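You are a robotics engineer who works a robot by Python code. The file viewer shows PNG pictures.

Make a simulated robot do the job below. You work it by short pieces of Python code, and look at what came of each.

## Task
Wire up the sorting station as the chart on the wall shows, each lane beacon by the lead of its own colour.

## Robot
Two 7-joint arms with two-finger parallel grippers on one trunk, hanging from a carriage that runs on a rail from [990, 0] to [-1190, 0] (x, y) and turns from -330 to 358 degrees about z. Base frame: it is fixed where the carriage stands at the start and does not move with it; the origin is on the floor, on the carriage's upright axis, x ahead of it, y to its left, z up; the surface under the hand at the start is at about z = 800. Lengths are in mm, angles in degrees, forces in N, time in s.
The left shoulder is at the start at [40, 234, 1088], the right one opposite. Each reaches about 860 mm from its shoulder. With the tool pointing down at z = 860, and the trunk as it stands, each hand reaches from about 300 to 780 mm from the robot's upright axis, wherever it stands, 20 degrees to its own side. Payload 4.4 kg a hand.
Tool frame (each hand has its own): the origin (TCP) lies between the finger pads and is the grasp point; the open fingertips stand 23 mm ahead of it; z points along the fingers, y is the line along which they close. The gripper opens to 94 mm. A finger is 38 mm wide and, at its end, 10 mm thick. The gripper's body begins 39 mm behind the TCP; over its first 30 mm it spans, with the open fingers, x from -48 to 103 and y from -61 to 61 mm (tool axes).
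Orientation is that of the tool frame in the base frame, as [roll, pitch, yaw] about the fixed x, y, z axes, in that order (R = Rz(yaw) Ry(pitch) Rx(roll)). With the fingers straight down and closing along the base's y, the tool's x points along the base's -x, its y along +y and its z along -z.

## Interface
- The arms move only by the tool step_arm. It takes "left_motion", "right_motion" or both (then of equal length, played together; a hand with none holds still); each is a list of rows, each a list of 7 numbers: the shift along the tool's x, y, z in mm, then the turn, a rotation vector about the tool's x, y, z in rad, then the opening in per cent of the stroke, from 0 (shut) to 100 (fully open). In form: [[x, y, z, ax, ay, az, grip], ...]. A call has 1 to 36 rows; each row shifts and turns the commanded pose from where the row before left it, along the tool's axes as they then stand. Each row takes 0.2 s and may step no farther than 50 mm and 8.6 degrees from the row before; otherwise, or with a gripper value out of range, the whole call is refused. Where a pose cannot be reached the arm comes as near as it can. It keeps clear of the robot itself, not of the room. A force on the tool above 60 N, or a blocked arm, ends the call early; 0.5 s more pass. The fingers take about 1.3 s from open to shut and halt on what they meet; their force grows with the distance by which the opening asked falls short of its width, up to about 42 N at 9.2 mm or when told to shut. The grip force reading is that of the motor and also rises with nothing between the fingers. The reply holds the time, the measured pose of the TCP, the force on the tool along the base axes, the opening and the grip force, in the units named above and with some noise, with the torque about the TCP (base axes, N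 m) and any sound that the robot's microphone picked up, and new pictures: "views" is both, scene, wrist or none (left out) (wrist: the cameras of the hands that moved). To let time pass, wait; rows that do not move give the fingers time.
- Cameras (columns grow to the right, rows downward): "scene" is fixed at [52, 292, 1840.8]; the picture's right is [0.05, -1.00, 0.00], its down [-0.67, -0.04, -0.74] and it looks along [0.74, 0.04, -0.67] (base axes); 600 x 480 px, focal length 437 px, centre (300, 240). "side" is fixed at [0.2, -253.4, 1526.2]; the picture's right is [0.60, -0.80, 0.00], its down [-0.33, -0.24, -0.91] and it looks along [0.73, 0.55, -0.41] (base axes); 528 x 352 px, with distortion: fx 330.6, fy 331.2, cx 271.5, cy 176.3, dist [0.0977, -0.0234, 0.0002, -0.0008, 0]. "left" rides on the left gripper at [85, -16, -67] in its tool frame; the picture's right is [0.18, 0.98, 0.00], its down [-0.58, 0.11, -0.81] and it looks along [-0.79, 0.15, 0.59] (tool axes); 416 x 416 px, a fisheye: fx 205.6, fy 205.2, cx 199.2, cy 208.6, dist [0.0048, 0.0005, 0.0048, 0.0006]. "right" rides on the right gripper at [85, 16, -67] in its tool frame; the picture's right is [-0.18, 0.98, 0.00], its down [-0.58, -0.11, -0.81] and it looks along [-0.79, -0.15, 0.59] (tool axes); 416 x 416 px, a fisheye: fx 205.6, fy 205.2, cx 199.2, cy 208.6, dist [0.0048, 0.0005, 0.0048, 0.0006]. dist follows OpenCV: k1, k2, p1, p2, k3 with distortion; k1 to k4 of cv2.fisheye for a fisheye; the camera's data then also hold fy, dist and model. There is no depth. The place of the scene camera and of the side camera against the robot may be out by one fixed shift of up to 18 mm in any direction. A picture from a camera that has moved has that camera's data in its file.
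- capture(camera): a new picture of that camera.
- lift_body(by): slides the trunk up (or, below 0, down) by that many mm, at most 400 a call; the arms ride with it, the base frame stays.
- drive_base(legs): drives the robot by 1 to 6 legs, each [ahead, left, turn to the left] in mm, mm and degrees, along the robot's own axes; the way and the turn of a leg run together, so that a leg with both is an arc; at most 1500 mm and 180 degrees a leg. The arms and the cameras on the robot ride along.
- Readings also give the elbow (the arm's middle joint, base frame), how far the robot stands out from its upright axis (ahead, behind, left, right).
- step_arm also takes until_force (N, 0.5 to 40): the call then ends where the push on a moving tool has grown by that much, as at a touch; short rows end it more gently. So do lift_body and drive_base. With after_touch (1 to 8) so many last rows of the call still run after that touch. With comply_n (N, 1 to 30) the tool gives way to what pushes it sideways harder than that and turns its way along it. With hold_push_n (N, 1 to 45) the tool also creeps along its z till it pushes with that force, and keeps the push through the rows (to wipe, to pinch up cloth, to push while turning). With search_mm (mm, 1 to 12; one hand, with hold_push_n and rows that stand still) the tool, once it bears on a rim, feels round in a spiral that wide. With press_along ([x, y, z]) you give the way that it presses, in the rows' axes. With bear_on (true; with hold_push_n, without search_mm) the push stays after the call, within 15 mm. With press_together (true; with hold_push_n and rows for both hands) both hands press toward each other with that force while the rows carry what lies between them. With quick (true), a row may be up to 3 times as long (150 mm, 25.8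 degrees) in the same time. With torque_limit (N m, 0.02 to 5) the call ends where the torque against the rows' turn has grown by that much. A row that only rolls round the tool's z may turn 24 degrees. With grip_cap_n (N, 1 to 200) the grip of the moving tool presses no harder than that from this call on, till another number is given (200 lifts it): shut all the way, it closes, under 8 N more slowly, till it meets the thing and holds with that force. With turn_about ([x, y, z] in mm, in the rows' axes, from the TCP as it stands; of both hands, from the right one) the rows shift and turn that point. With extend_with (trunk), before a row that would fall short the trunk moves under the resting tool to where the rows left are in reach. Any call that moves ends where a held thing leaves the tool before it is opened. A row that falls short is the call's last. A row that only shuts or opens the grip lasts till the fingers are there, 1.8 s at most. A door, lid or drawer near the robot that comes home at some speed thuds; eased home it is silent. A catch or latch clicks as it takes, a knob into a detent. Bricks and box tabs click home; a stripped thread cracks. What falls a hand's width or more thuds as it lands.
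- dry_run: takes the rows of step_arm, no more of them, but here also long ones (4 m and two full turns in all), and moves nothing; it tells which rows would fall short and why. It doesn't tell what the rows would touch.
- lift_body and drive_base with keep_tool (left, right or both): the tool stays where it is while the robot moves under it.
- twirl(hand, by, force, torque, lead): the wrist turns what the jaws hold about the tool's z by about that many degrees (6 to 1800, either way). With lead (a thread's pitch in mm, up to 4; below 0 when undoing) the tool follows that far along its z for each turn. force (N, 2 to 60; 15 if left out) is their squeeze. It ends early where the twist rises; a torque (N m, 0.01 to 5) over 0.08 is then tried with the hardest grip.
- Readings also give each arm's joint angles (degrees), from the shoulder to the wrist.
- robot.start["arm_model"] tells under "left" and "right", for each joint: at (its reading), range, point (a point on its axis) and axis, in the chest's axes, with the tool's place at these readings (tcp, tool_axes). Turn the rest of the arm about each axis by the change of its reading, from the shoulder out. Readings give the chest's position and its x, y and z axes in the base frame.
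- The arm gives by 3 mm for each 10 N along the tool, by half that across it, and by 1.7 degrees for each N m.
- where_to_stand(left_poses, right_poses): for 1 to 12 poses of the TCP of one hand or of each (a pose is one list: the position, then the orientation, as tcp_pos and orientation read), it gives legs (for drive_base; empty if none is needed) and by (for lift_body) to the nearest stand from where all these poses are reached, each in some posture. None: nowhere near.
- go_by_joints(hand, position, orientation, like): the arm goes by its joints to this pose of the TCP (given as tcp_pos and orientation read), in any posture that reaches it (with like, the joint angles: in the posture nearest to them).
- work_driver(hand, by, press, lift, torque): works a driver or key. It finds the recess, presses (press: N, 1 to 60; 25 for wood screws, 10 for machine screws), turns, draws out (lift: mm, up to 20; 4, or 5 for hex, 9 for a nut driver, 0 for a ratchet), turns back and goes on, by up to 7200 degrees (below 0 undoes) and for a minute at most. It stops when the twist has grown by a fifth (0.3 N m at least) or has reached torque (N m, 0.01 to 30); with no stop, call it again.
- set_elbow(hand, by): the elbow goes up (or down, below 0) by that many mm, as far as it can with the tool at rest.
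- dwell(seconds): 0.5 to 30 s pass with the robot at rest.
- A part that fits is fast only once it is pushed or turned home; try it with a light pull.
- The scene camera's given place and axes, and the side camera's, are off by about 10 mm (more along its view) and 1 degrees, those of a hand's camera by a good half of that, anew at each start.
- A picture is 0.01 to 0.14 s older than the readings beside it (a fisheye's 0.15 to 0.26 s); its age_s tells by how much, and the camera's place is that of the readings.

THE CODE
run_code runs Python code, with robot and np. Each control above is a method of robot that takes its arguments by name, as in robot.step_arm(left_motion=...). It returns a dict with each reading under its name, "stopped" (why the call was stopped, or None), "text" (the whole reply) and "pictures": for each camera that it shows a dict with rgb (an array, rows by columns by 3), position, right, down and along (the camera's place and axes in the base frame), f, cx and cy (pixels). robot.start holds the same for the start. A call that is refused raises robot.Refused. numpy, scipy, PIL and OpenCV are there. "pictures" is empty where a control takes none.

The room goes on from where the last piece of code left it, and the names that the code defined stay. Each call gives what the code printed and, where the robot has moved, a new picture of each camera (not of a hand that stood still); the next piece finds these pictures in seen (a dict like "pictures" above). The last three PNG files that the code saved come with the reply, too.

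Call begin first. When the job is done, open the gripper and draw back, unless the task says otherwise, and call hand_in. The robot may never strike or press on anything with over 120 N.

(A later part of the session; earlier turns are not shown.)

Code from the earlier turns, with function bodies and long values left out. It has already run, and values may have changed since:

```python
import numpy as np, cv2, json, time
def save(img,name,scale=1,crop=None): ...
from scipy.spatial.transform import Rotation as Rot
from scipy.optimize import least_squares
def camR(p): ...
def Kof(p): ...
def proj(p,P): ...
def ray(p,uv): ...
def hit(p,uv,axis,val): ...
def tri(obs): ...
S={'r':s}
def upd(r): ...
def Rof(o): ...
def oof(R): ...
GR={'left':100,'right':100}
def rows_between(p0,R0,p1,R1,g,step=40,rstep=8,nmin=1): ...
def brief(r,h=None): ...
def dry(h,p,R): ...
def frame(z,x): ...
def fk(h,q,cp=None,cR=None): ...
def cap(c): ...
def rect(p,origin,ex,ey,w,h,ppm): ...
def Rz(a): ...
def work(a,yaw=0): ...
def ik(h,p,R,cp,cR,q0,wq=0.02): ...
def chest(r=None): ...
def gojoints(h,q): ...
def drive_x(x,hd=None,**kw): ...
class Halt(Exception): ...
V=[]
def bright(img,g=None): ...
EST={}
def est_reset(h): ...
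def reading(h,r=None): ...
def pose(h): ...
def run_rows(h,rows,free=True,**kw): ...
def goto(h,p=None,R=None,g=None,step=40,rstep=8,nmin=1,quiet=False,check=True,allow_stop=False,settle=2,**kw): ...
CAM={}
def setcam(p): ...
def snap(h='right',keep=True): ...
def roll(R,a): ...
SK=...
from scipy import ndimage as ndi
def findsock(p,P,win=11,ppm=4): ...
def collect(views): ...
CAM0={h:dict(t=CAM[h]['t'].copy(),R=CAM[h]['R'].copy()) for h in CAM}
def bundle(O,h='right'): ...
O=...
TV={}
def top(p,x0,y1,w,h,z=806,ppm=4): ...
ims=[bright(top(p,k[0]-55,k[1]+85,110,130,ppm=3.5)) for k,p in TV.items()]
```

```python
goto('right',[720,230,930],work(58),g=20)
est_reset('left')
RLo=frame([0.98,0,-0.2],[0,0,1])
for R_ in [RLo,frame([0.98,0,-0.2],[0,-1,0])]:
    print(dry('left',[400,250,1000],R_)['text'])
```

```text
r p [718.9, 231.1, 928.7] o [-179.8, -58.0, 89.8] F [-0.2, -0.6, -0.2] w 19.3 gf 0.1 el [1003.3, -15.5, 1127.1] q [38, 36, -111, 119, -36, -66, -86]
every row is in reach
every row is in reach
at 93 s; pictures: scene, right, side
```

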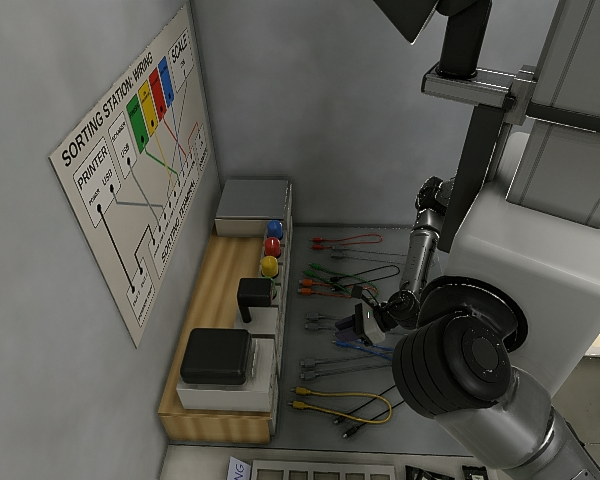

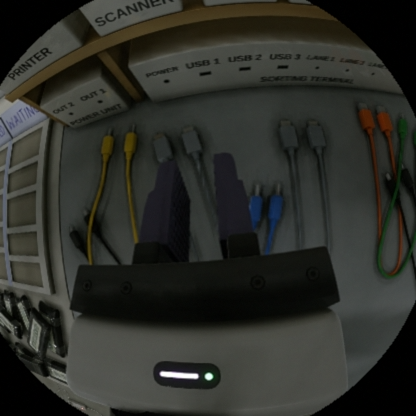

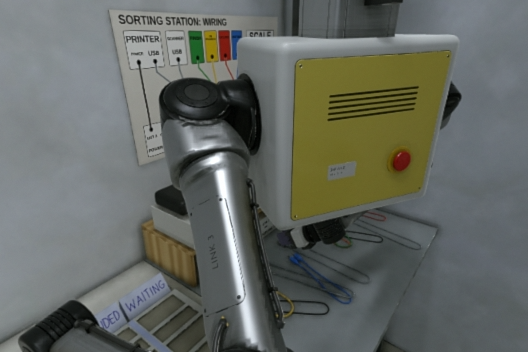

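```python
goto('left',[300,250,1000],RLo)
RLo=frame([1,0,0],[0,0,1])
goto('left',[600,225,900],RLo)
pl=snap('left')
pR,RR=pose('right')
def toolview(p,h,yoff,ppm=4):
    pR,RR=pose(h)
    im=bright(rect(p,pR+RR@[120,yoff,-200],RR[:,2],-RR[:,0],240,200,ppm)).copy()
    for z in range(-200,41,20): cv2.line(im,((z+200)*ppm,0),((z+200)*ppm,8),(255,0,0));cv2.putText(im,str(z),((z+200)*ppm,22),0,0.4,(255,0,0))
    for x in range(-80,121,20): cv2.line(im,(0,(120-x)*ppm),(8,(120-x)*ppm),(255,0,0));cv2.putText(im,str(x),(10,(120-x)*ppm),0,0.4,(255,0,0))
    cv2.rectangle(im,((200-39)*ppm,(120-19)*ppm),((223)*ppm,(139)*ppm),(0,255,0))
    return im
save(toolview(pl,'right',-20),'a.png')
```

```text
l p [300.4, 249.7, 1000.5] o [179.8, -78.6, -0.2] F [0.1, 0.7, 0.3] w 94.0 gf 0.0 el [216.0, -60.6, 1103.9] q [-44, -3, 44, 118, 104, -98, 80]
l p [600.4, 227.2, 897.1] o [-135.0, -89.7, -44.7] F [0.1, 0.0, 0.5] w 94.0 gf 0.1 el [306.5, -26.9, 1058.6] q [-32, -10, 1, 98, 93, -66, 63]
at 99 s; pictures: scene, left, side, a.png
```

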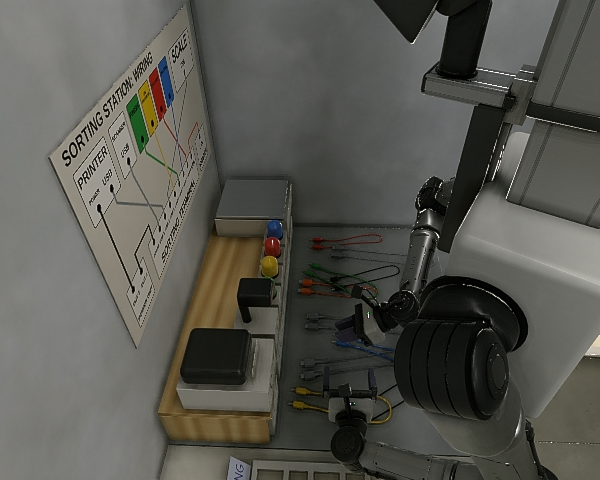

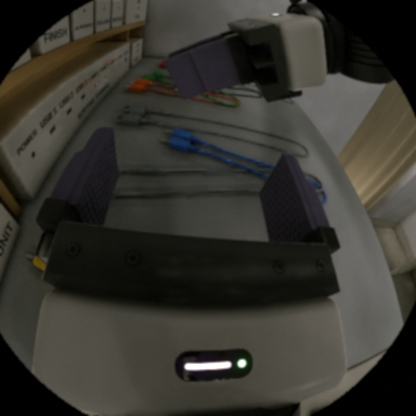

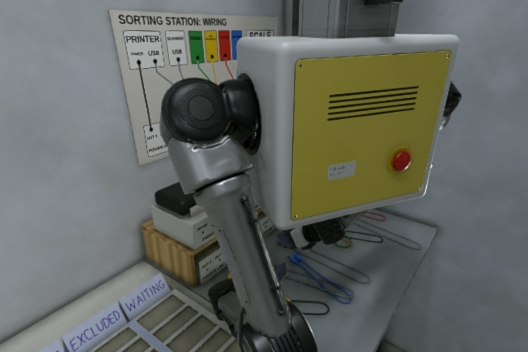

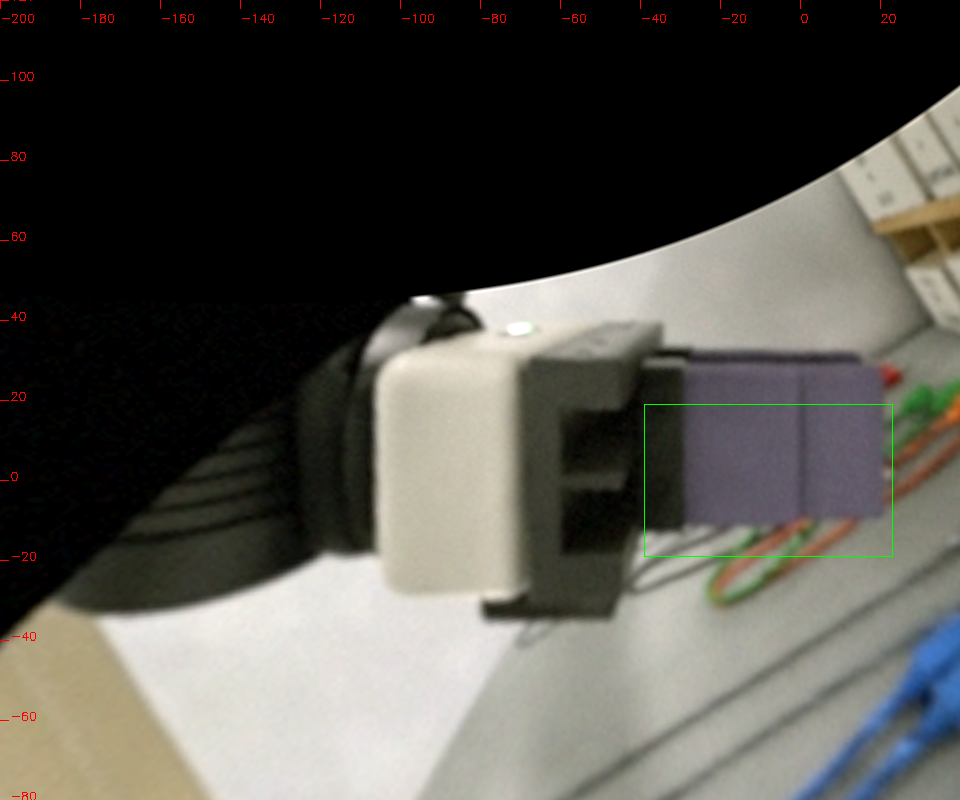

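```python
LC=np.array([-19,0,23.])
goto('right',[915,300,860],work(60),g=10)
goto('right',[915,300,838],work(60),quiet=True)
for i in range(3):
    r=goto('right',[915,300,815],work(60),step=1.0,until_force=3,allow_stop=True)
    p,R=reading('right');print('corner',p+R@LC)
    if not r['stopped']: break
    goto('right',[915,300,p[2]+5+i],work(60),quiet=True)
goto('right',[950,200,950],work(60),quiet=True)
iL=len(V)
for P,R in [((560,280,930),work(90,-50)),((600,290,930),work(90,-25)),((560,270,920),roll(work(80,-30),-25)),((620,280,990),roll(work(90,-45),25)),((500,280,900),work(70,-40)),((650,280,900),work(70,-60)),((520,290,1000),roll(work(80,-20),-35)),((450,290,910),work(90,-60))]:
    try: goto('left',P,R,quiet=True);snap('left');print(S['r']['left_elbow'])
    except Halt as e: print(P,e)
```

```text
r p [915.6, 299.2, 859.2] o [179.9, -59.6, 90.2] F [-0.1, -0.6, -0.1] w 8.6 gf 0.1 el [1045.4, -31.1, 1174.0] q [44, 44, -105, 91, -51, -34, -60]
r p [915.2, 299.7, 827.0] o [180.0, -59.9, 90.2] F [-0.3, 0.2, 0.2] w 8.6 gf 0.1 el [1025.1, -26.6, 1150.8] q [40, 41, -103, 84, -58, -32, -54]
STOPPED stopped in row 14 (right hand): the force on the tool changed by as much as was asked; the commanded pose now lies on the row's line, as far along as the tool got
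corner [915.16 310.07 799.03]
r p [914.8, 300.9, 827.0] o [179.9, -59.9, 89.7] F [0.6, 0.5, 0.5] w 8.6 gf 0.0 el [1025.6, -29.0, 1153.0] q [40, 41, -103, 84, -58, -33, -54]
STOPPED stopped in row 7 (right hand): the force on the tool changed by as much as was asked; the commanded pose now lies on the row's line, as far along as the tool got
corner [914.89 311.27 799.03]
r p [915.7, 299.0, 826.8] o [179.9, -60.1, 90.1] F [0.4, 0.2, 0.0] w 8.6 gf 0.1 el [1031.3, -28.2, 1151.9] q [39, 41, -103, 84, -58, -32, -54]
STOPPED stopped in row 9 (right hand): the force on the tool changed by as much as was asked; the commanded pose now lies on the row's line, as far along as the tool got
corner [915.72 309.47 798.86]
[283.5, -66.1, 1086.2]
(600, 290, 930) left hand would fall short: row 2, 3 (row 2: the arm would meet the robot's body; short by 13.0 mm and 8.0 degrees; another posture of the arm reaches the last pose; with extend_with the robot looks for a place from which the rows are in reach)
(560, 270, 920) left hand would fall short: row 3, 4, 5 (row 3: the arm would meet the robot's body; short by 1.0 mm and 3.0 degrees; another posture of the arm reaches the last pose; with extend_with the robot looks for a place from which the rows are in reach)
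(620, 280, 990) left hand would fall short: row 3 (row 3: the arm would meet the robot's body; short by 19.0 mm and 6.0 degrees; another posture of the arm reaches the last pose; with extend_with the robot looks for a place from which the rows are in reach)
[216.2, -58.8, 1101.9]
[217.9, 98.9, 1035.2]
[216.8, -63.6, 1103.6]
[67.1, 164.4, 1125.5]
at 122 s; pictures: scene, right, left, side
```

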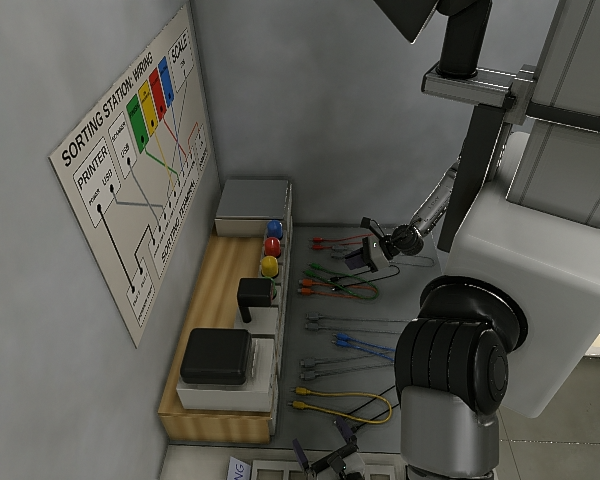

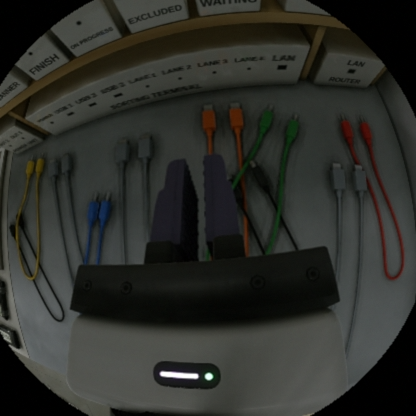

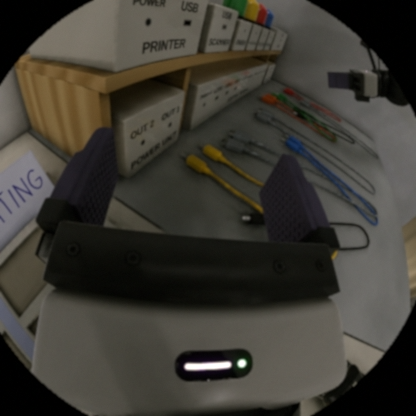

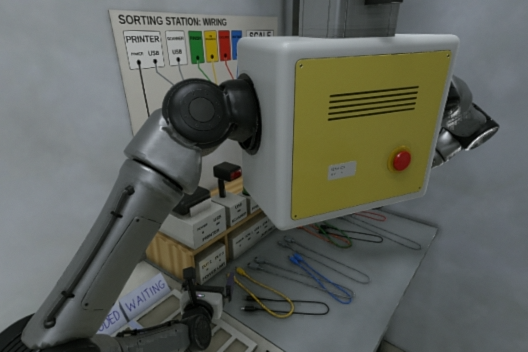

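```python
def fitcam(h,views,off=(0,0,0)):
    O=[]
    for i in views:
        for k,P in SK.items():
            if np.linalg.norm(P-V[i]['position'])>330: continue
            f=findsock(V[i],P+off)
            if f is not None: O.append((i,k,f[0]))
    vs=sorted({o[0] for o in O})
    def f(x):
        t=CAM0[h]['t']+x[:3];Rc=CAM0[h]['R']@Rot.from_rotvec(np.radians(x[3:6])).as_matrix();D=x[6:].reshape(-1,6);res=[x[:3]/5,x[3:6]/0.8]
        for j,i in enumerate(vs):
            p=V[i];tR=p['tR']@Rot.from_rotvec(np.radians(D[j,3:])).as_matrix();M=tR@Rc
            q=dict(p,position=p['tp']+D[j,:3]+tR@t,right=M[:,0],down=M[:,1],along=M[:,2])
            res+=[((proj(q,[SK[o[1]] for o in O if o[0]==i])-np.array([o[2] for o in O if o[0]==i]))/0.3).ravel(),D[j,:3]/p['sig'],D[j,3:]/0.15]
        return np.concatenate(res)
    o=least_squares(f,np.zeros(6+6*len(vs)),loss='soft_l1',f_scale=2)
    print(len(O),o.x[:6],np.sqrt(np.mean(o.fun**2)));print(o.x[6:].reshape(-1,6))
    CAM[h]=dict(t=CAM0[h]['t']+o.x[:3],R=CAM0[h]['R']@Rot.from_rotvec(np.radians(o.x[3:6])).as_matrix())
    for p in V: setcam(p)
for it in range(3): fitcam('left',range(iL,len(V)))
ims=[]
for p in V[iL:]:
    im=bright(rect(p,[500,398,1010],[1,0,0],[0,0,-1],350,220,1.4)).copy()
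    for P in SK.values(): cv2.drawMarker(im,(int((P[0]-500)*1.4),int((1010-P[2])*1.4)),(255,0,0),0,8)
    ims.append(im)
ims.append(ims[0]*0)
save(np.vstack([np.hstack(ims[:3]),np.hstack(ims[3:6])]),'a.png')
```

```text
1 [-4.54  2.34  0.21 -0.39  0.14  0.05] 0.31008018085684713
[[ 0.03 -0.04 -0.1  -0.   -0.01 -0.  ]]
17 [-4.79  3.64 -3.89 -0.42  0.32 -0.11] 0.4741633353157438
[[ 1.08 -0.59 -0.48 -0.1  -0.01 -0.03]
 [ 0.32 -0.39  0.26 -0.12  0.04 -0.  ]
 [-0.58  0.26 -0.31  0.05 -0.07  0.  ]
 [-0.78  0.48 -0.45  0.04  0.05 -0.  ]
 [-0.24  0.03  0.54  0.12 -0.02  0.02]]
21 [-4.87  3.44 -3.87 -0.42  0.34 -0.05] 0.46985539214728334
[[ 1.05 -0.5  -0.56 -0.15 -0.01 -0.01]
 [ 0.34 -0.37  0.26 -0.11  0.05 -0.01]
 [-0.62  0.21 -0.3   0.07 -0.06 -0.01]
 [-0.8   0.48 -0.41  0.03  0.04  0.01]
 [-0.23 -0.    0.59  0.15 -0.02  0.01]]
at 122 s; pictures: a.png
```

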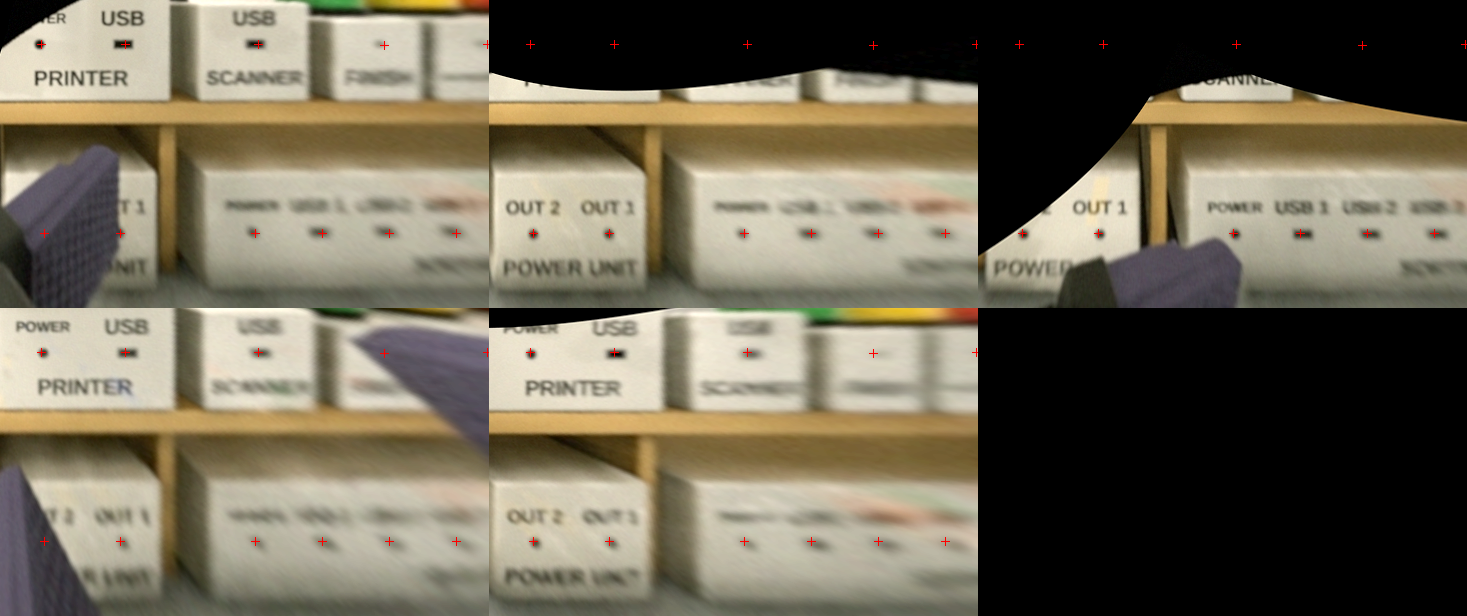

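```python
def drawtool(p,sc=5,crop=(50,110,370,280)):
    im=cv2.resize(bright(p['rgb'],3)[crop[1]:crop[3],crop[0]:crop[2]],None,fx=sc,fy=sc,interpolation=cv2.INTER_CUBIC)
    w=p['width']/2
    for sg in(-1,1):
        for seg in [((19,w*sg,-39),(19,w*sg,23)),((19,w*sg,23),(-19,w*sg,23)),((-19,w*sg,23),(-19,w*sg,-39)),((19,w*sg,23),(19,(w+10)*sg,23))]:
            P=np.linspace(seg[0],seg[1],12)@p['tR'].T+p['tp'];uv=(proj(p,P)-crop[:2]+0.5)*sc-0.5
            cv2.polylines(im,[uv.round().astype(np.int32)],False,(0,255,0),1)
    return im
save(np.vstack([drawtool(TV[(540,170)],4.5,(40,110,360,280)),drawtool(V[iL],4.5,(40,110,360,280))]),'a.png')
```

```text
at 122 s; pictures: a.png
```

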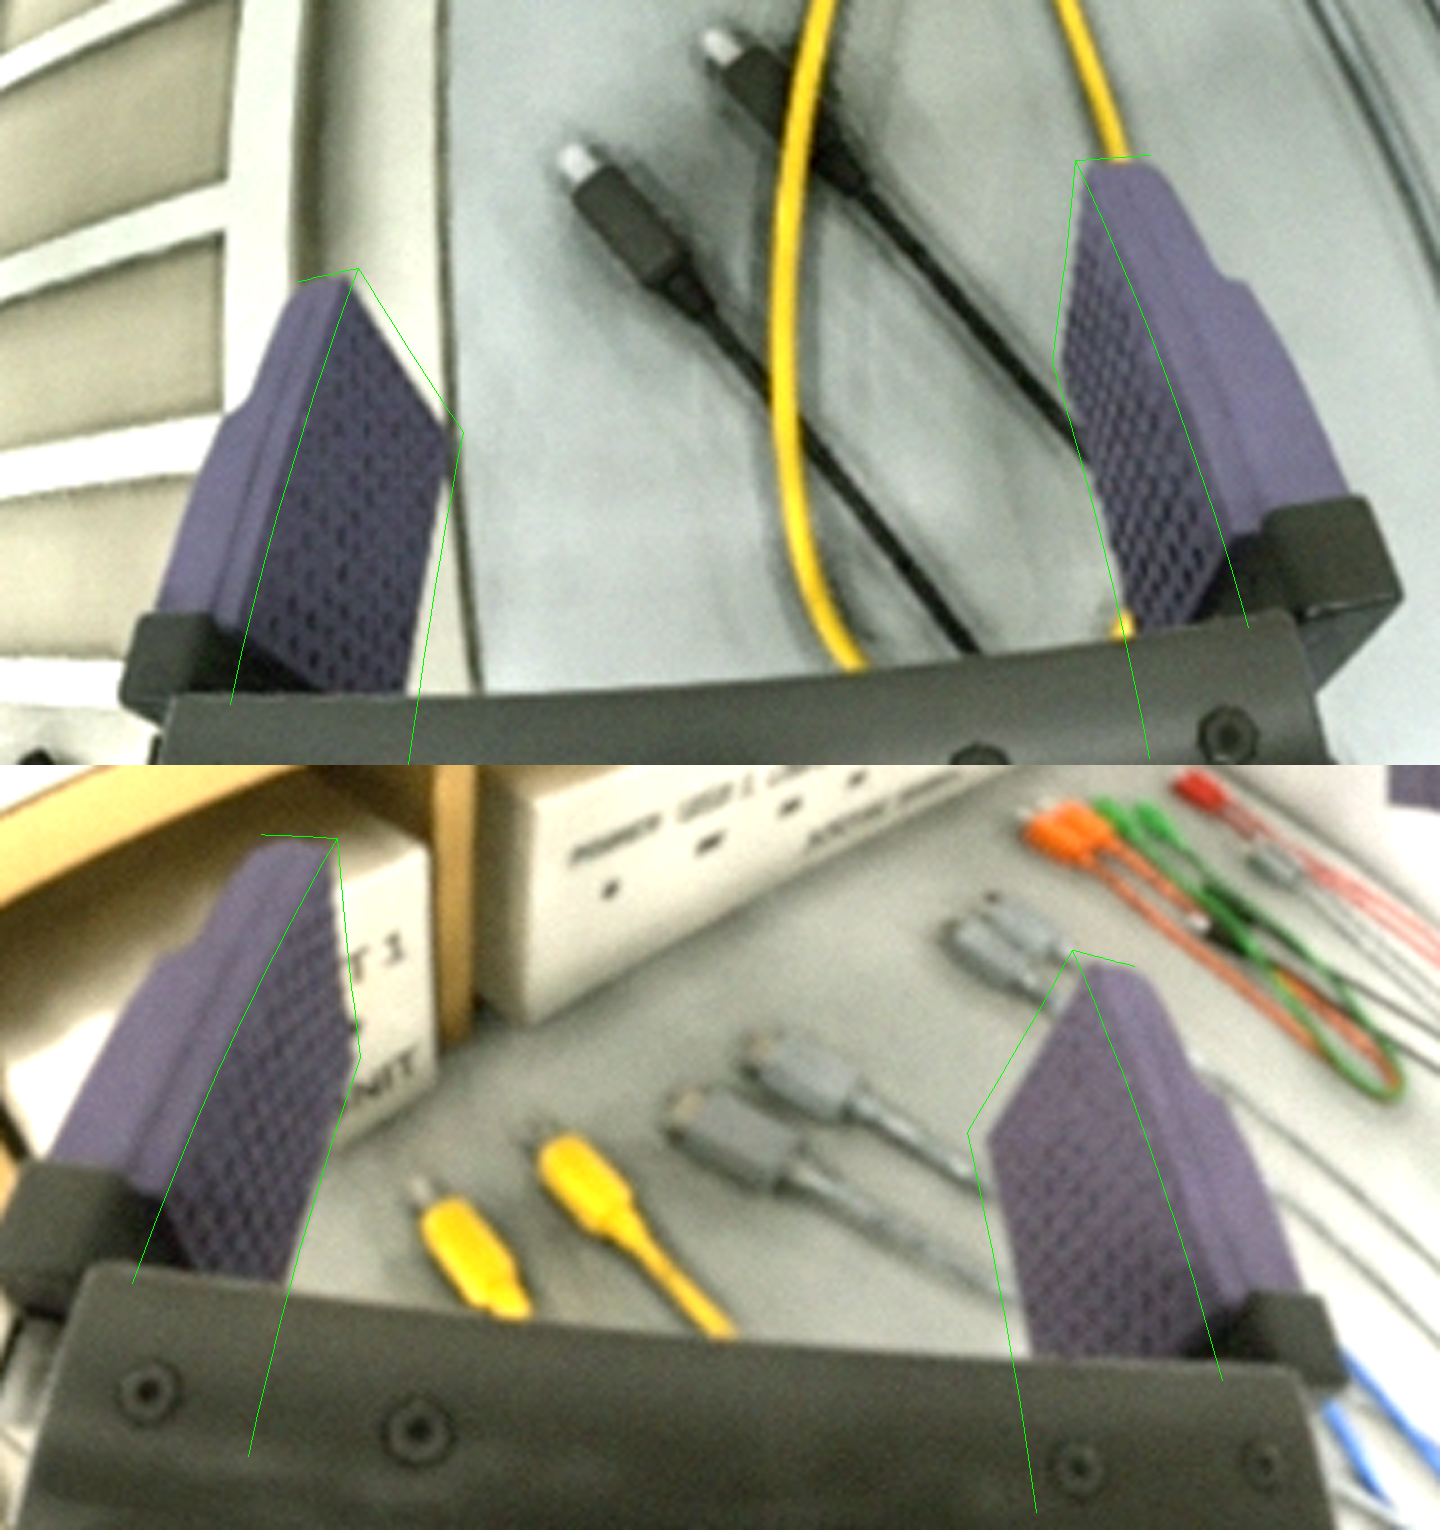

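```python
def gridview(p,cx,cy,z,w=70,h=90,ppm=8,g=None,tick=10):
    x0=round(cx-w/2);y1=round(cy+h/2)
    im=rect(p,[x0,y1,z],[1,0,0],[0,-1,0],w,h,ppm)
    im=bright(im,g).copy();ov=im.copy()
    for x in range(int(np.ceil(x0/tick)*tick),x0+w,tick):
        cv2.line(ov,(int((x-x0)*ppm),0),(int((x-x0)*ppm),im.shape[0]),(255,0,255),1);cv2.putText(im,str(x),(int((x-x0)*ppm)+2,12),0,0.42,(255,0,0),1);cv2.putText(ov,str(x),(int((x-x0)*ppm)+2,12),0,0.42,(255,0,0),1)
    for y in range(int(np.ceil((y1-h)/tick)*tick),y1,tick):
        cv2.line(ov,(0,int((y1-y)*ppm)),(im.shape[1],int((y1-y)*ppm)),(255,0,255),1);cv2.putText(im,str(y),(2,int((y1-y)*ppm)-2),0,0.42,(255,0,0),1);cv2.putText(ov,str(y),(2,int((y1-y)*ppm)-2),0,0.42,(255,0,0),1)
    return cv2.addWeighted(im,0.7,ov,0.3,0)
PV=[]
for P,R in [((770,310,850),work(60,-15)),((870,310,850),work(60,15)),((815,250,860),work(80,0)),((820,310,845),work(60,0))]:
    goto('right',P,R,g=100,quiet=True);PV.append(snap())
goto('left',[600,290,880],work(85,-75))
pl=snap('left')
save(np.vstack([np.hstack([gridview(p,838,325,810,70,70,7) for p in PV[:2]+PV[3:]]),np.hstack([gridview(p,838,325,813,70,70,7) for p in PV[:2]+PV[3:]])]),'a.png')
```

```text
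l p [600.1, 290.6, 879.8] o [-180.0, -85.0, 15.3] F [-0.1, -0.4, 0.1] w 94.0 gf 0.1 el [164.4, 219.5, 1063.8] q [-7, 33, -56, 96, 42, 23, 154]
at 130 s; pictures: scene, right, left, side, a.png
```

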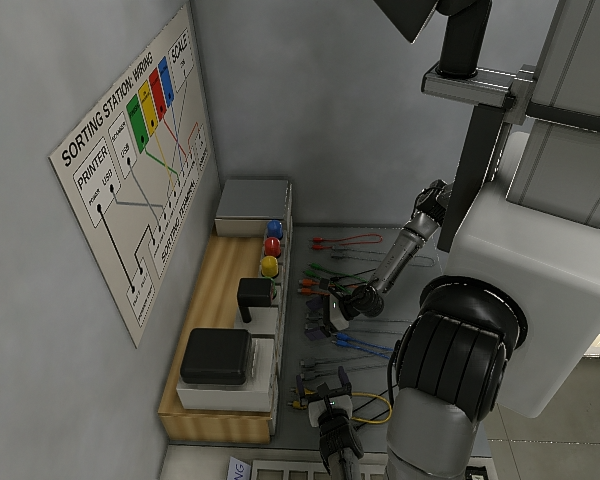

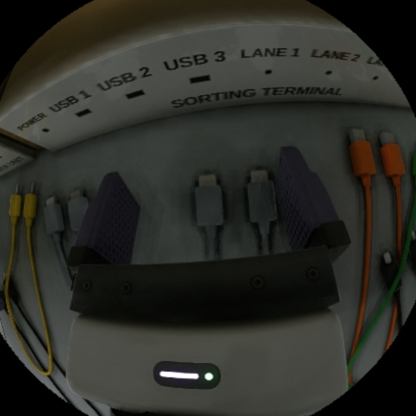

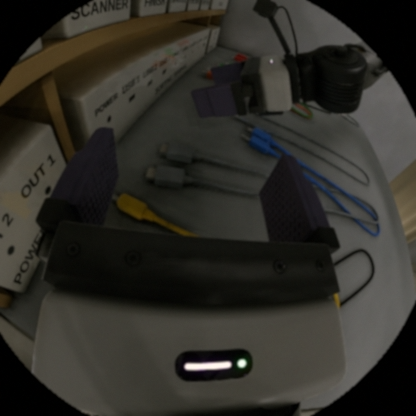

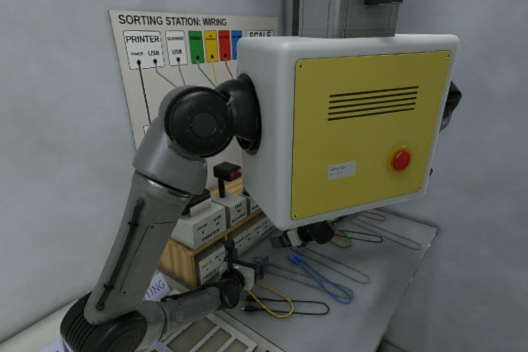

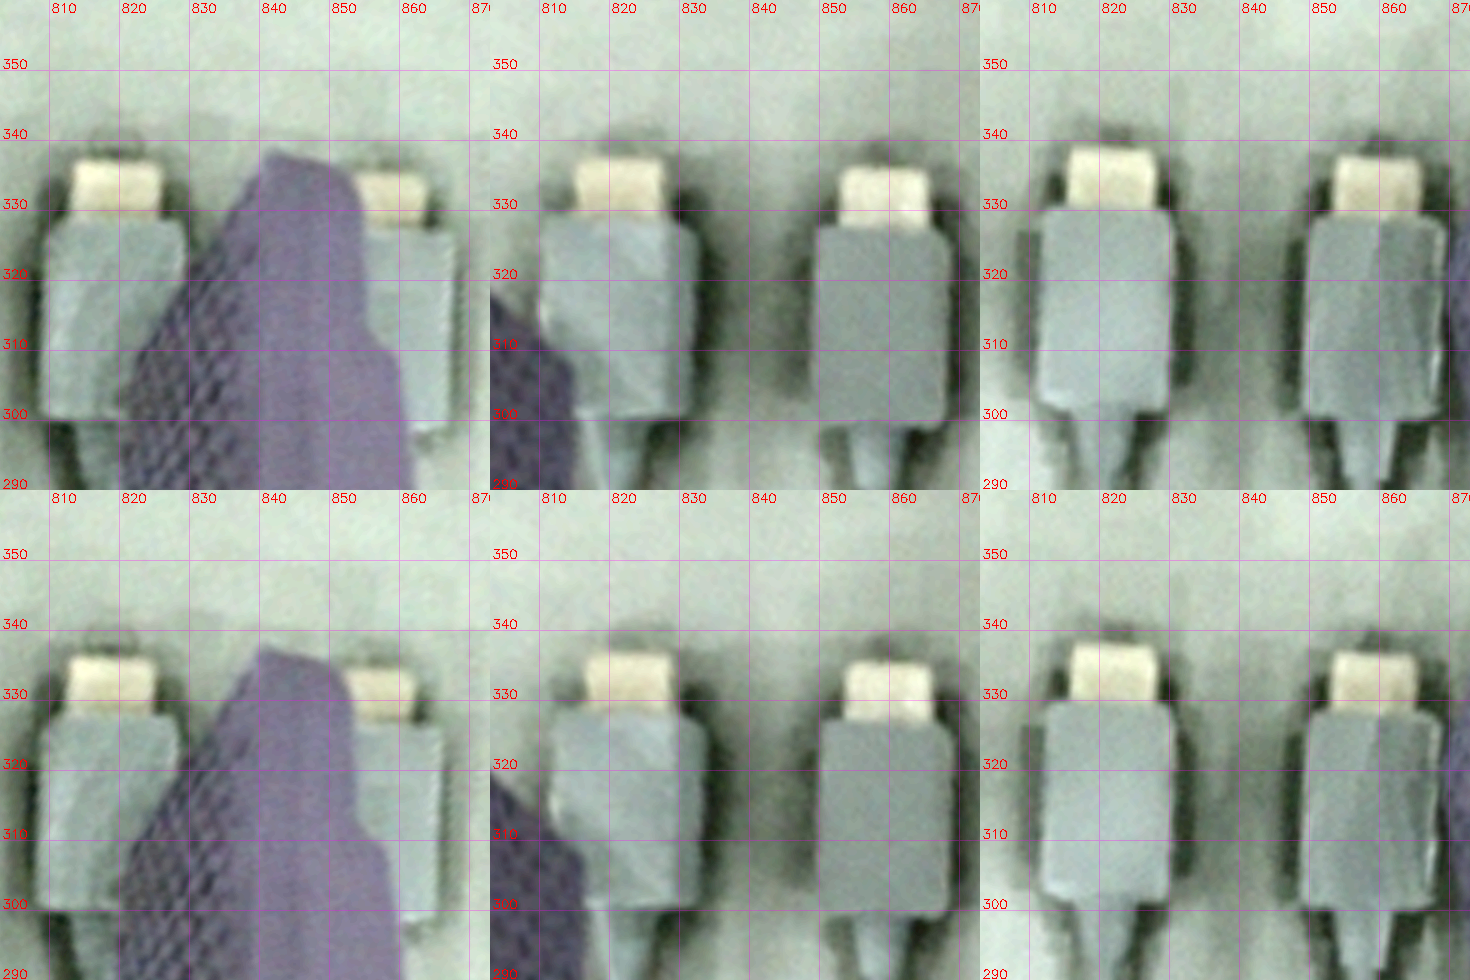

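```python
def grip(h,g,n=2,**kw):
    GR[h]=g
    r=run_rows(h,[[0,0,0,0,0,0,g]]*n,**kw);return r
def udir(yaw): return Rz(yaw)@np.array([0,1.,0])
HELD={}
def pick(F,yaw,width,thick,h='right',a=60,back=21,extra=10,zc=800.6,lift=35,close=True):
    R=work(a,yaw);u=udir(yaw)
    C=np.array([F[0],F[1],0])-back*u;C[2]=zc;P=C-R@LC
    g=(width+extra)/0.94
    goto(h,P+[0,0,28],R,g=g,quiet=True);grip(h,g)
    r=goto(h,P,R,step=4,until_force=4,allow_stop=True,quiet=True,check=False)
    if r['stopped']:
        dz=pose(h)[0][2]-P[2];print('touch, above aim by',dz)
        if dz>2.5: raise Halt('early touch')
        goto(h,pose(h)[0]+[0,0,0.8],quiet=True)
    if not close: return
    r=grip(h,0,3);brief(r,h)
    p,R=pose(h)
    Fw=np.array([F[0],F[1],800.5+thick/2]);Ft=R.T@(Fw-p);Ft[1]=0
    HELD[h]=dict(F=Ft,R=work(a).T.copy())
    if lift: r=goto(h,p+[0,0,lift],step=10,check=False)
    return r
pick((821,329.5),-1.5,18,9)
goto('left',[690,300,868],work(88,-80))
pl=snap('left');pr=snap('right')
def heldpose(h='right',p=None):
    tp,tR=pose(h) if p is None else (p['tp'],p['tR'])
    return tp+tR@HELD[h]['F'],tR@HELD[h]['R']
def plugview(p,F,Rp,mode='top',off=0,ppm=10,g=None,back=45,fwd=25,half=20):
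    if mode=='top':
        ex=Rp[:,1];ey=Rp[:,0];o=F-back*ex-half*ey+off*Rp[:,2]
    else:
        ex=Rp[:,1];ey=-Rp[:,2];o=F-back*ex-half*ey+off*Rp[:,0]
    im=bright(rect(p,o,ex,ey,back+fwd,2*half,ppm),g).copy();ov=im.copy()
    for a in range(-back//10*10,fwd+1,10): cv2.line(ov,((a+back)*ppm,0),((a+back)*ppm,2*half*ppm),(255,0,255) if a else (255,0,0),1)
    for b in range(-half//10*10,half+1,10): cv2.line(ov,(0,(b+half)*ppm),((back+fwd)*ppm,(b+half)*ppm),(255,0,255) if b else (255,0,0),1)
    return cv2.addWeighted(im,0.6,ov,0.4,0)
F,Rp=heldpose();print(F,HELD)
save(np.hstack([plugview(pr,F,Rp,'top',2),plugview(pl,F,Rp,'side',0)]),'a.png')
```

```text
r p [819.8, 298.3, 829.4] o [-179.9, -59.9, 88.4] F [-0.5, 0.3, 0.9] w 17.0 gf 41.7 el [993.2, -25.5, 1115.1] q [33, 35, -99, 90, -47, -42, -71]
r p [820.7, 298.6, 864.5] o [-179.9, -59.9, 88.5] F [0.6, 0.4, 0.7] w 17.0 gf 42.3 el [1009.5, -27.5, 1131.2] q [36, 38, -99, 98, -42, -44, -77]
l p [688.5, 299.0, 868.9] o [175.1, -87.9, 15.0] F [0.5, 0.5, 0.0] w 94.0 gf 0.0 el [249.2, 260.9, 1038.0] q [6, 24, -66, 84, 41, 25, 159]
[821.02 329.63 840.18] {'right': {'F': array([-4.9 ,  0.  , 39.09]), 'R': array([[ 0.  ,  0.5 ,  0.87],
       [ 1.  ,  0.  ,  0.  ],
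       [ 0.  ,  0.87, -0.5 ]])}}
at 138 s; pictures: scene, right, left, side, a.png
```

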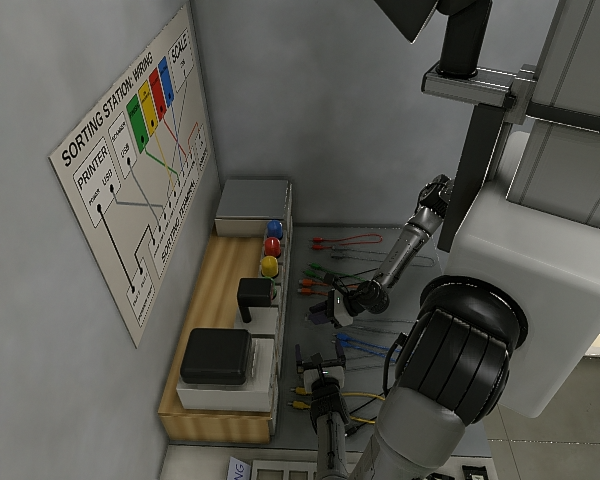

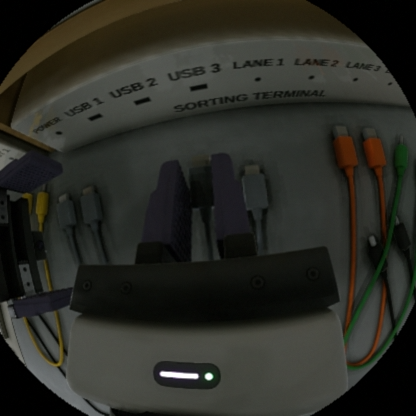

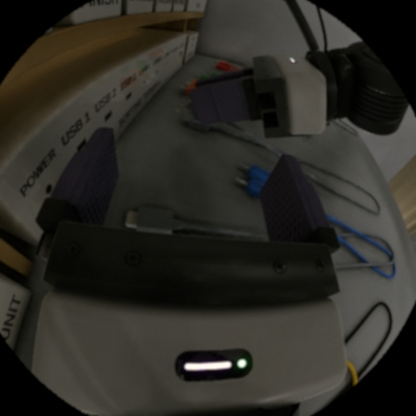

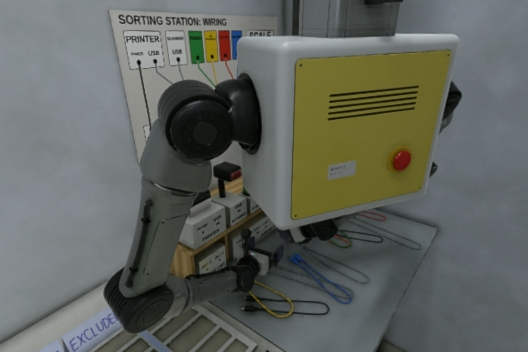

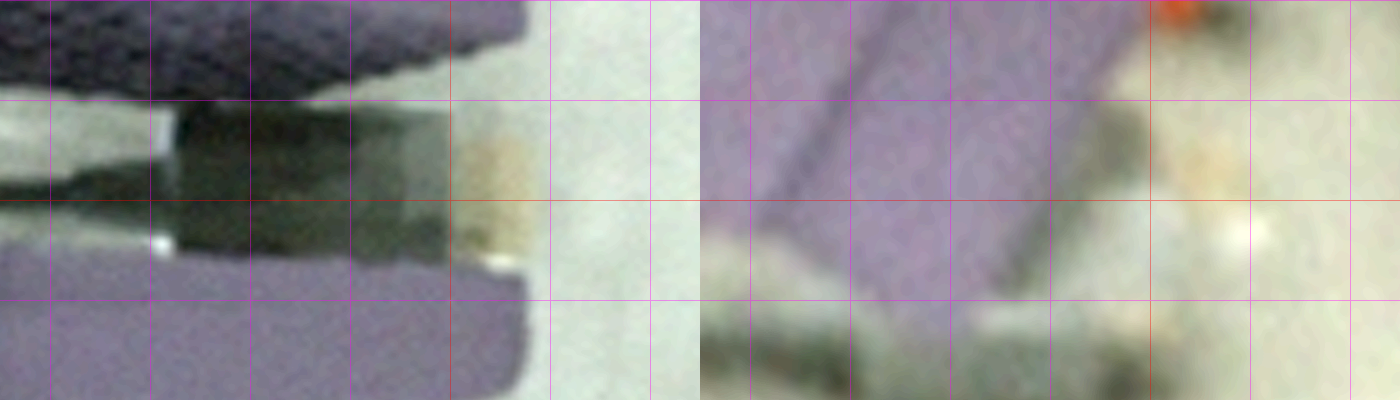

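```python
def place(F,Rp=np.eye(3),h='right',**kw):
    R=Rp@HELD[h]['R'].T;P=np.array(F,float)-R@HELD[h]['F'];return goto(h,P,R,**kw)
def sockres(p,maxd=260):
    out={}
    for k,P in SK.items():
        if np.linalg.norm(P-p['position'])<maxd:
            f=findsock(p,P)
            if f is not None: out[k]=(f[1]-P)[[0,2]].round(1).tolist()
    return out
place(SK['USB3']+[0,-35,0],step=15);pr0=snap();print(sockres(pr0))
place(SK['USB3']+[0,-14,0],step=10);pr=snap();print(sockres(pr))
pl=snap('left');print(sockres(pl))
F,Rp=heldpose()
save(np.hstack([plugview(pr,F,Rp,'top',2),plugview(pl,F,Rp,'side',0)]),'a.png')
```

```text
r p [825.6, 331.4, 867.6] o [-180.0, -59.9, 89.7] F [0.6, -0.7, 0.1] w 17.0 gf 41.9 el [1008.1, -4.9, 1136.0] q [38, 36, -99, 94, -39, -40, -77]
{'USB1': [0.1, -0.8], 'USB2': [0.5, -0.6], 'USB3': [0.7, -0.4], 'L1': [0.7, -0.1], 'L2': [0.6, 0.0], 'L3': [0.1, 0.4]}
r p [825.9, 352.6, 867.4] o [-180.0, -60.1, 89.7] F [0.6, 0.4, 0.3] w 17.0 gf 42.0 el [1005.5, 13.0, 1134.4] q [40, 34, -100, 91, -37, -40, -77]
{'TPOW': [2.2, 0.9], 'USB1': [2.1, 1.1], 'USB2': [2.1, 1.4], 'USB3': [1.5, 2.0], 'L1': [1.3, 2.1], 'L2': [0.6, 2.3], 'L3': [-0.4, 2.8]}
{}
at 141 s; pictures: scene, right, side, a.png
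```

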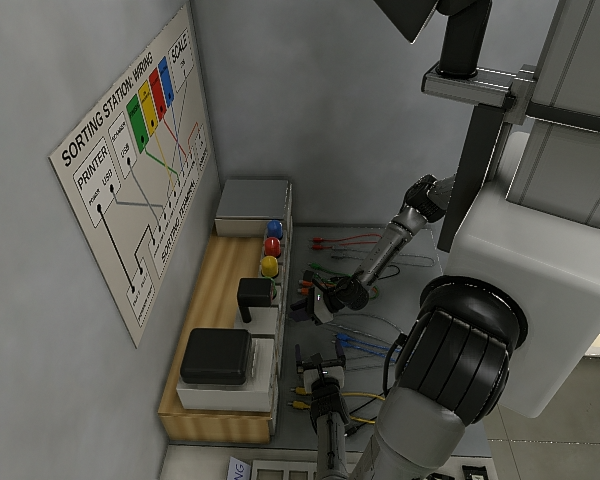

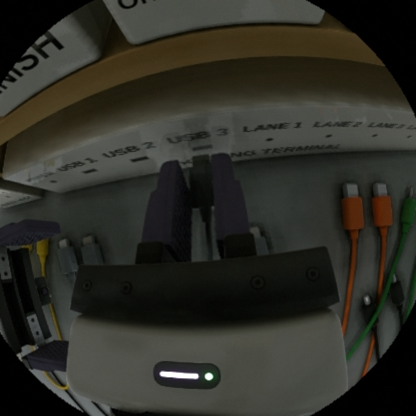

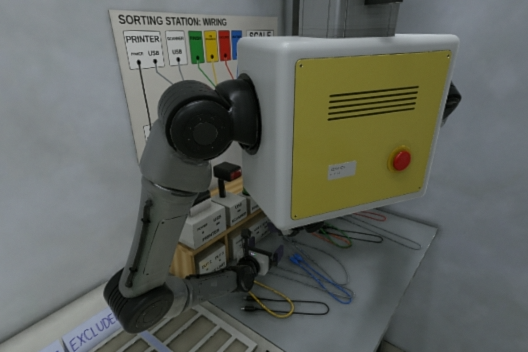

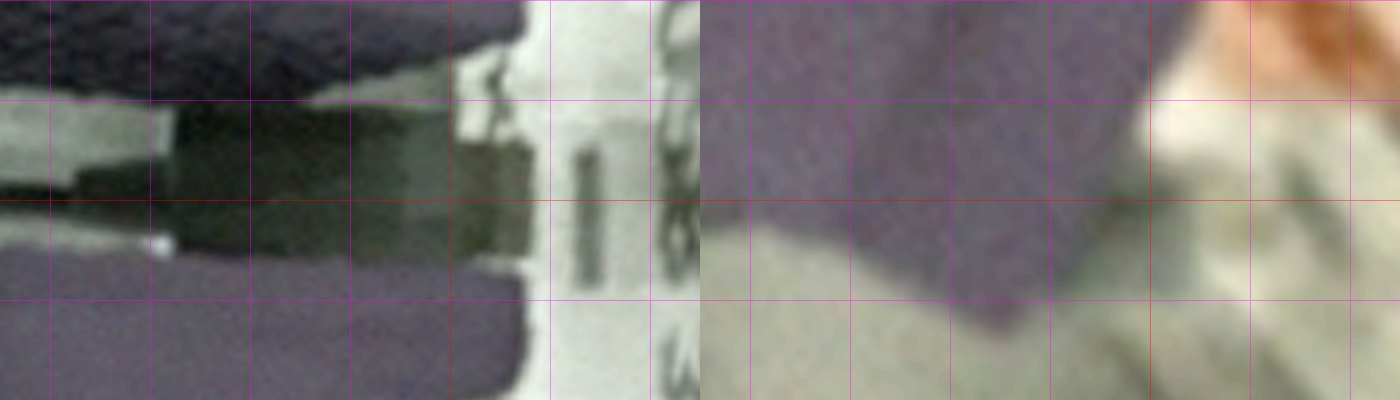

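```python
OCC=set()
def vfix(h='right',maxd=280,apply=True,wait=True,verbose=True):
    if wait: upd(robot.dwell(seconds=0.5))
    p=snap(h,keep=False);O=[]
    for k,P in SK.items():
        if k not in OCC and np.linalg.norm(P-p['position'])<maxd:
            f=findsock(p,P)
            if f is not None and np.linalg.norm(proj(p,P)[0]-f[0])<4.5: O.append((P,f[0],k))
    if not O:
        if verbose: print('vfix: no sockets')
        return p
    c=CAM[h];Ps=[o[0] for o in O];uv=np.array([o[1] for o in O])
    def f(x):
        tR=Rot.from_rotvec(np.radians(x[3:])).as_matrix()@p['tR'];M=tR@c['R']
        q=dict(p,position=p['tp']+x[:3]+tR@c['t'],right=M[:,0],down=M[:,1],along=M[:,2])
        return np.r_[((proj(q,Ps)-uv)/0.3).ravel(),x[:3]/max(0.7,np.sqrt(EST[h]['vp'])),x[3:]/0.15]
    o=least_squares(f,np.zeros(6),loss='soft_l1',f_scale=2);x=o.x
    if verbose: print('vfix',[o_[2] for o_ in O],x,'rms %.2f'%np.sqrt(np.mean(o.fun**2)))
    p['tp']=p['tp']+x[:3];p['tR']=Rot.from_rotvec(np.radians(x[3:])).as_matrix()@p['tR'];setcam(p)
    if apply: EST[h].update(p=p['tp'].copy(),R=p['tR'].copy(),vp=0.2**2,vr=0.1**2)
    return p
pr=vfix()
place(SK['USB3']+[0,-12,0]);pr=vfix()
F,Rp=heldpose();print(F)
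a=plugview(pr,F,Rp,'top',2)
r=place(SK['USB3']+[0,2,0],step=1,until_force=5,allow_stop=True);print(r['text'][-300:]);print(heldpose()[0])
pr=vfix(apply=False);F,Rp=heldpose(p=pr);print(F)
save(np.hstack([a,plugview(pr,F,Rp,'top',2)]),'a.png')
```

```text
vfix ['TPOW', 'USB1', 'USB2', 'USB3', 'L1', 'L2', 'L3'] [-1.19 -0.71 -0.52 -0.03  0.08 -0.09] rms 0.62
r p [828.0, 354.9, 867.8] o [-179.9, -59.9, 90.2] F [0.5, 0.7, 0.6] w 17.0 gf 41.8 el [1003.3, 13.1, 1136.8] q [41, 34, -100, 91, -37, -39, -77]
vfix ['TPOW', 'USB1', 'USB2', 'L1', 'L2', 'L3'] [ 0.01 -0.32  0.09 -0.   -0.01  0.17] rms 0.38
[826.37 385.52 843.27]
r p [827.6, 362.1, 867.8] o [179.9, -59.6, 90.2] F [0.0, -2.3, -3.4] w 17.0 gf 42.0 el [1002.4, 17.4, 1136.7] q [41, 33, -99, 90, -36, -38, -78]
STOPPED stopped in row 12 (right hand): the force on the tool changed by as much as was asked; the commanded pose now lies on the row's line, as far along as the tool got
0, 487.0]
chest position: [517.9, 0.2, 1389.3]
chest axes: [[0.4937, 0.8696, -0.0004], [-0.8696, 0.4937, -0.0002], [0.0001, 0.0005, 1.0]]
stopped in row 12 (right hand): the force on the tool changed by as much as was asked; the commanded pose now lies on the row's line, as far along as the tool got
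[827.56 393.33 843.79]
vfix ['TPOW', 'USB1', 'USB2', 'L1', 'L2', 'L3'] [-1.09 -0.76 -1.47 -0.03  0.03  0.12] rms 0.63
[826.39 392.56 842.3 ]
at 146 s; pictures: scene, right, side, a.png
```

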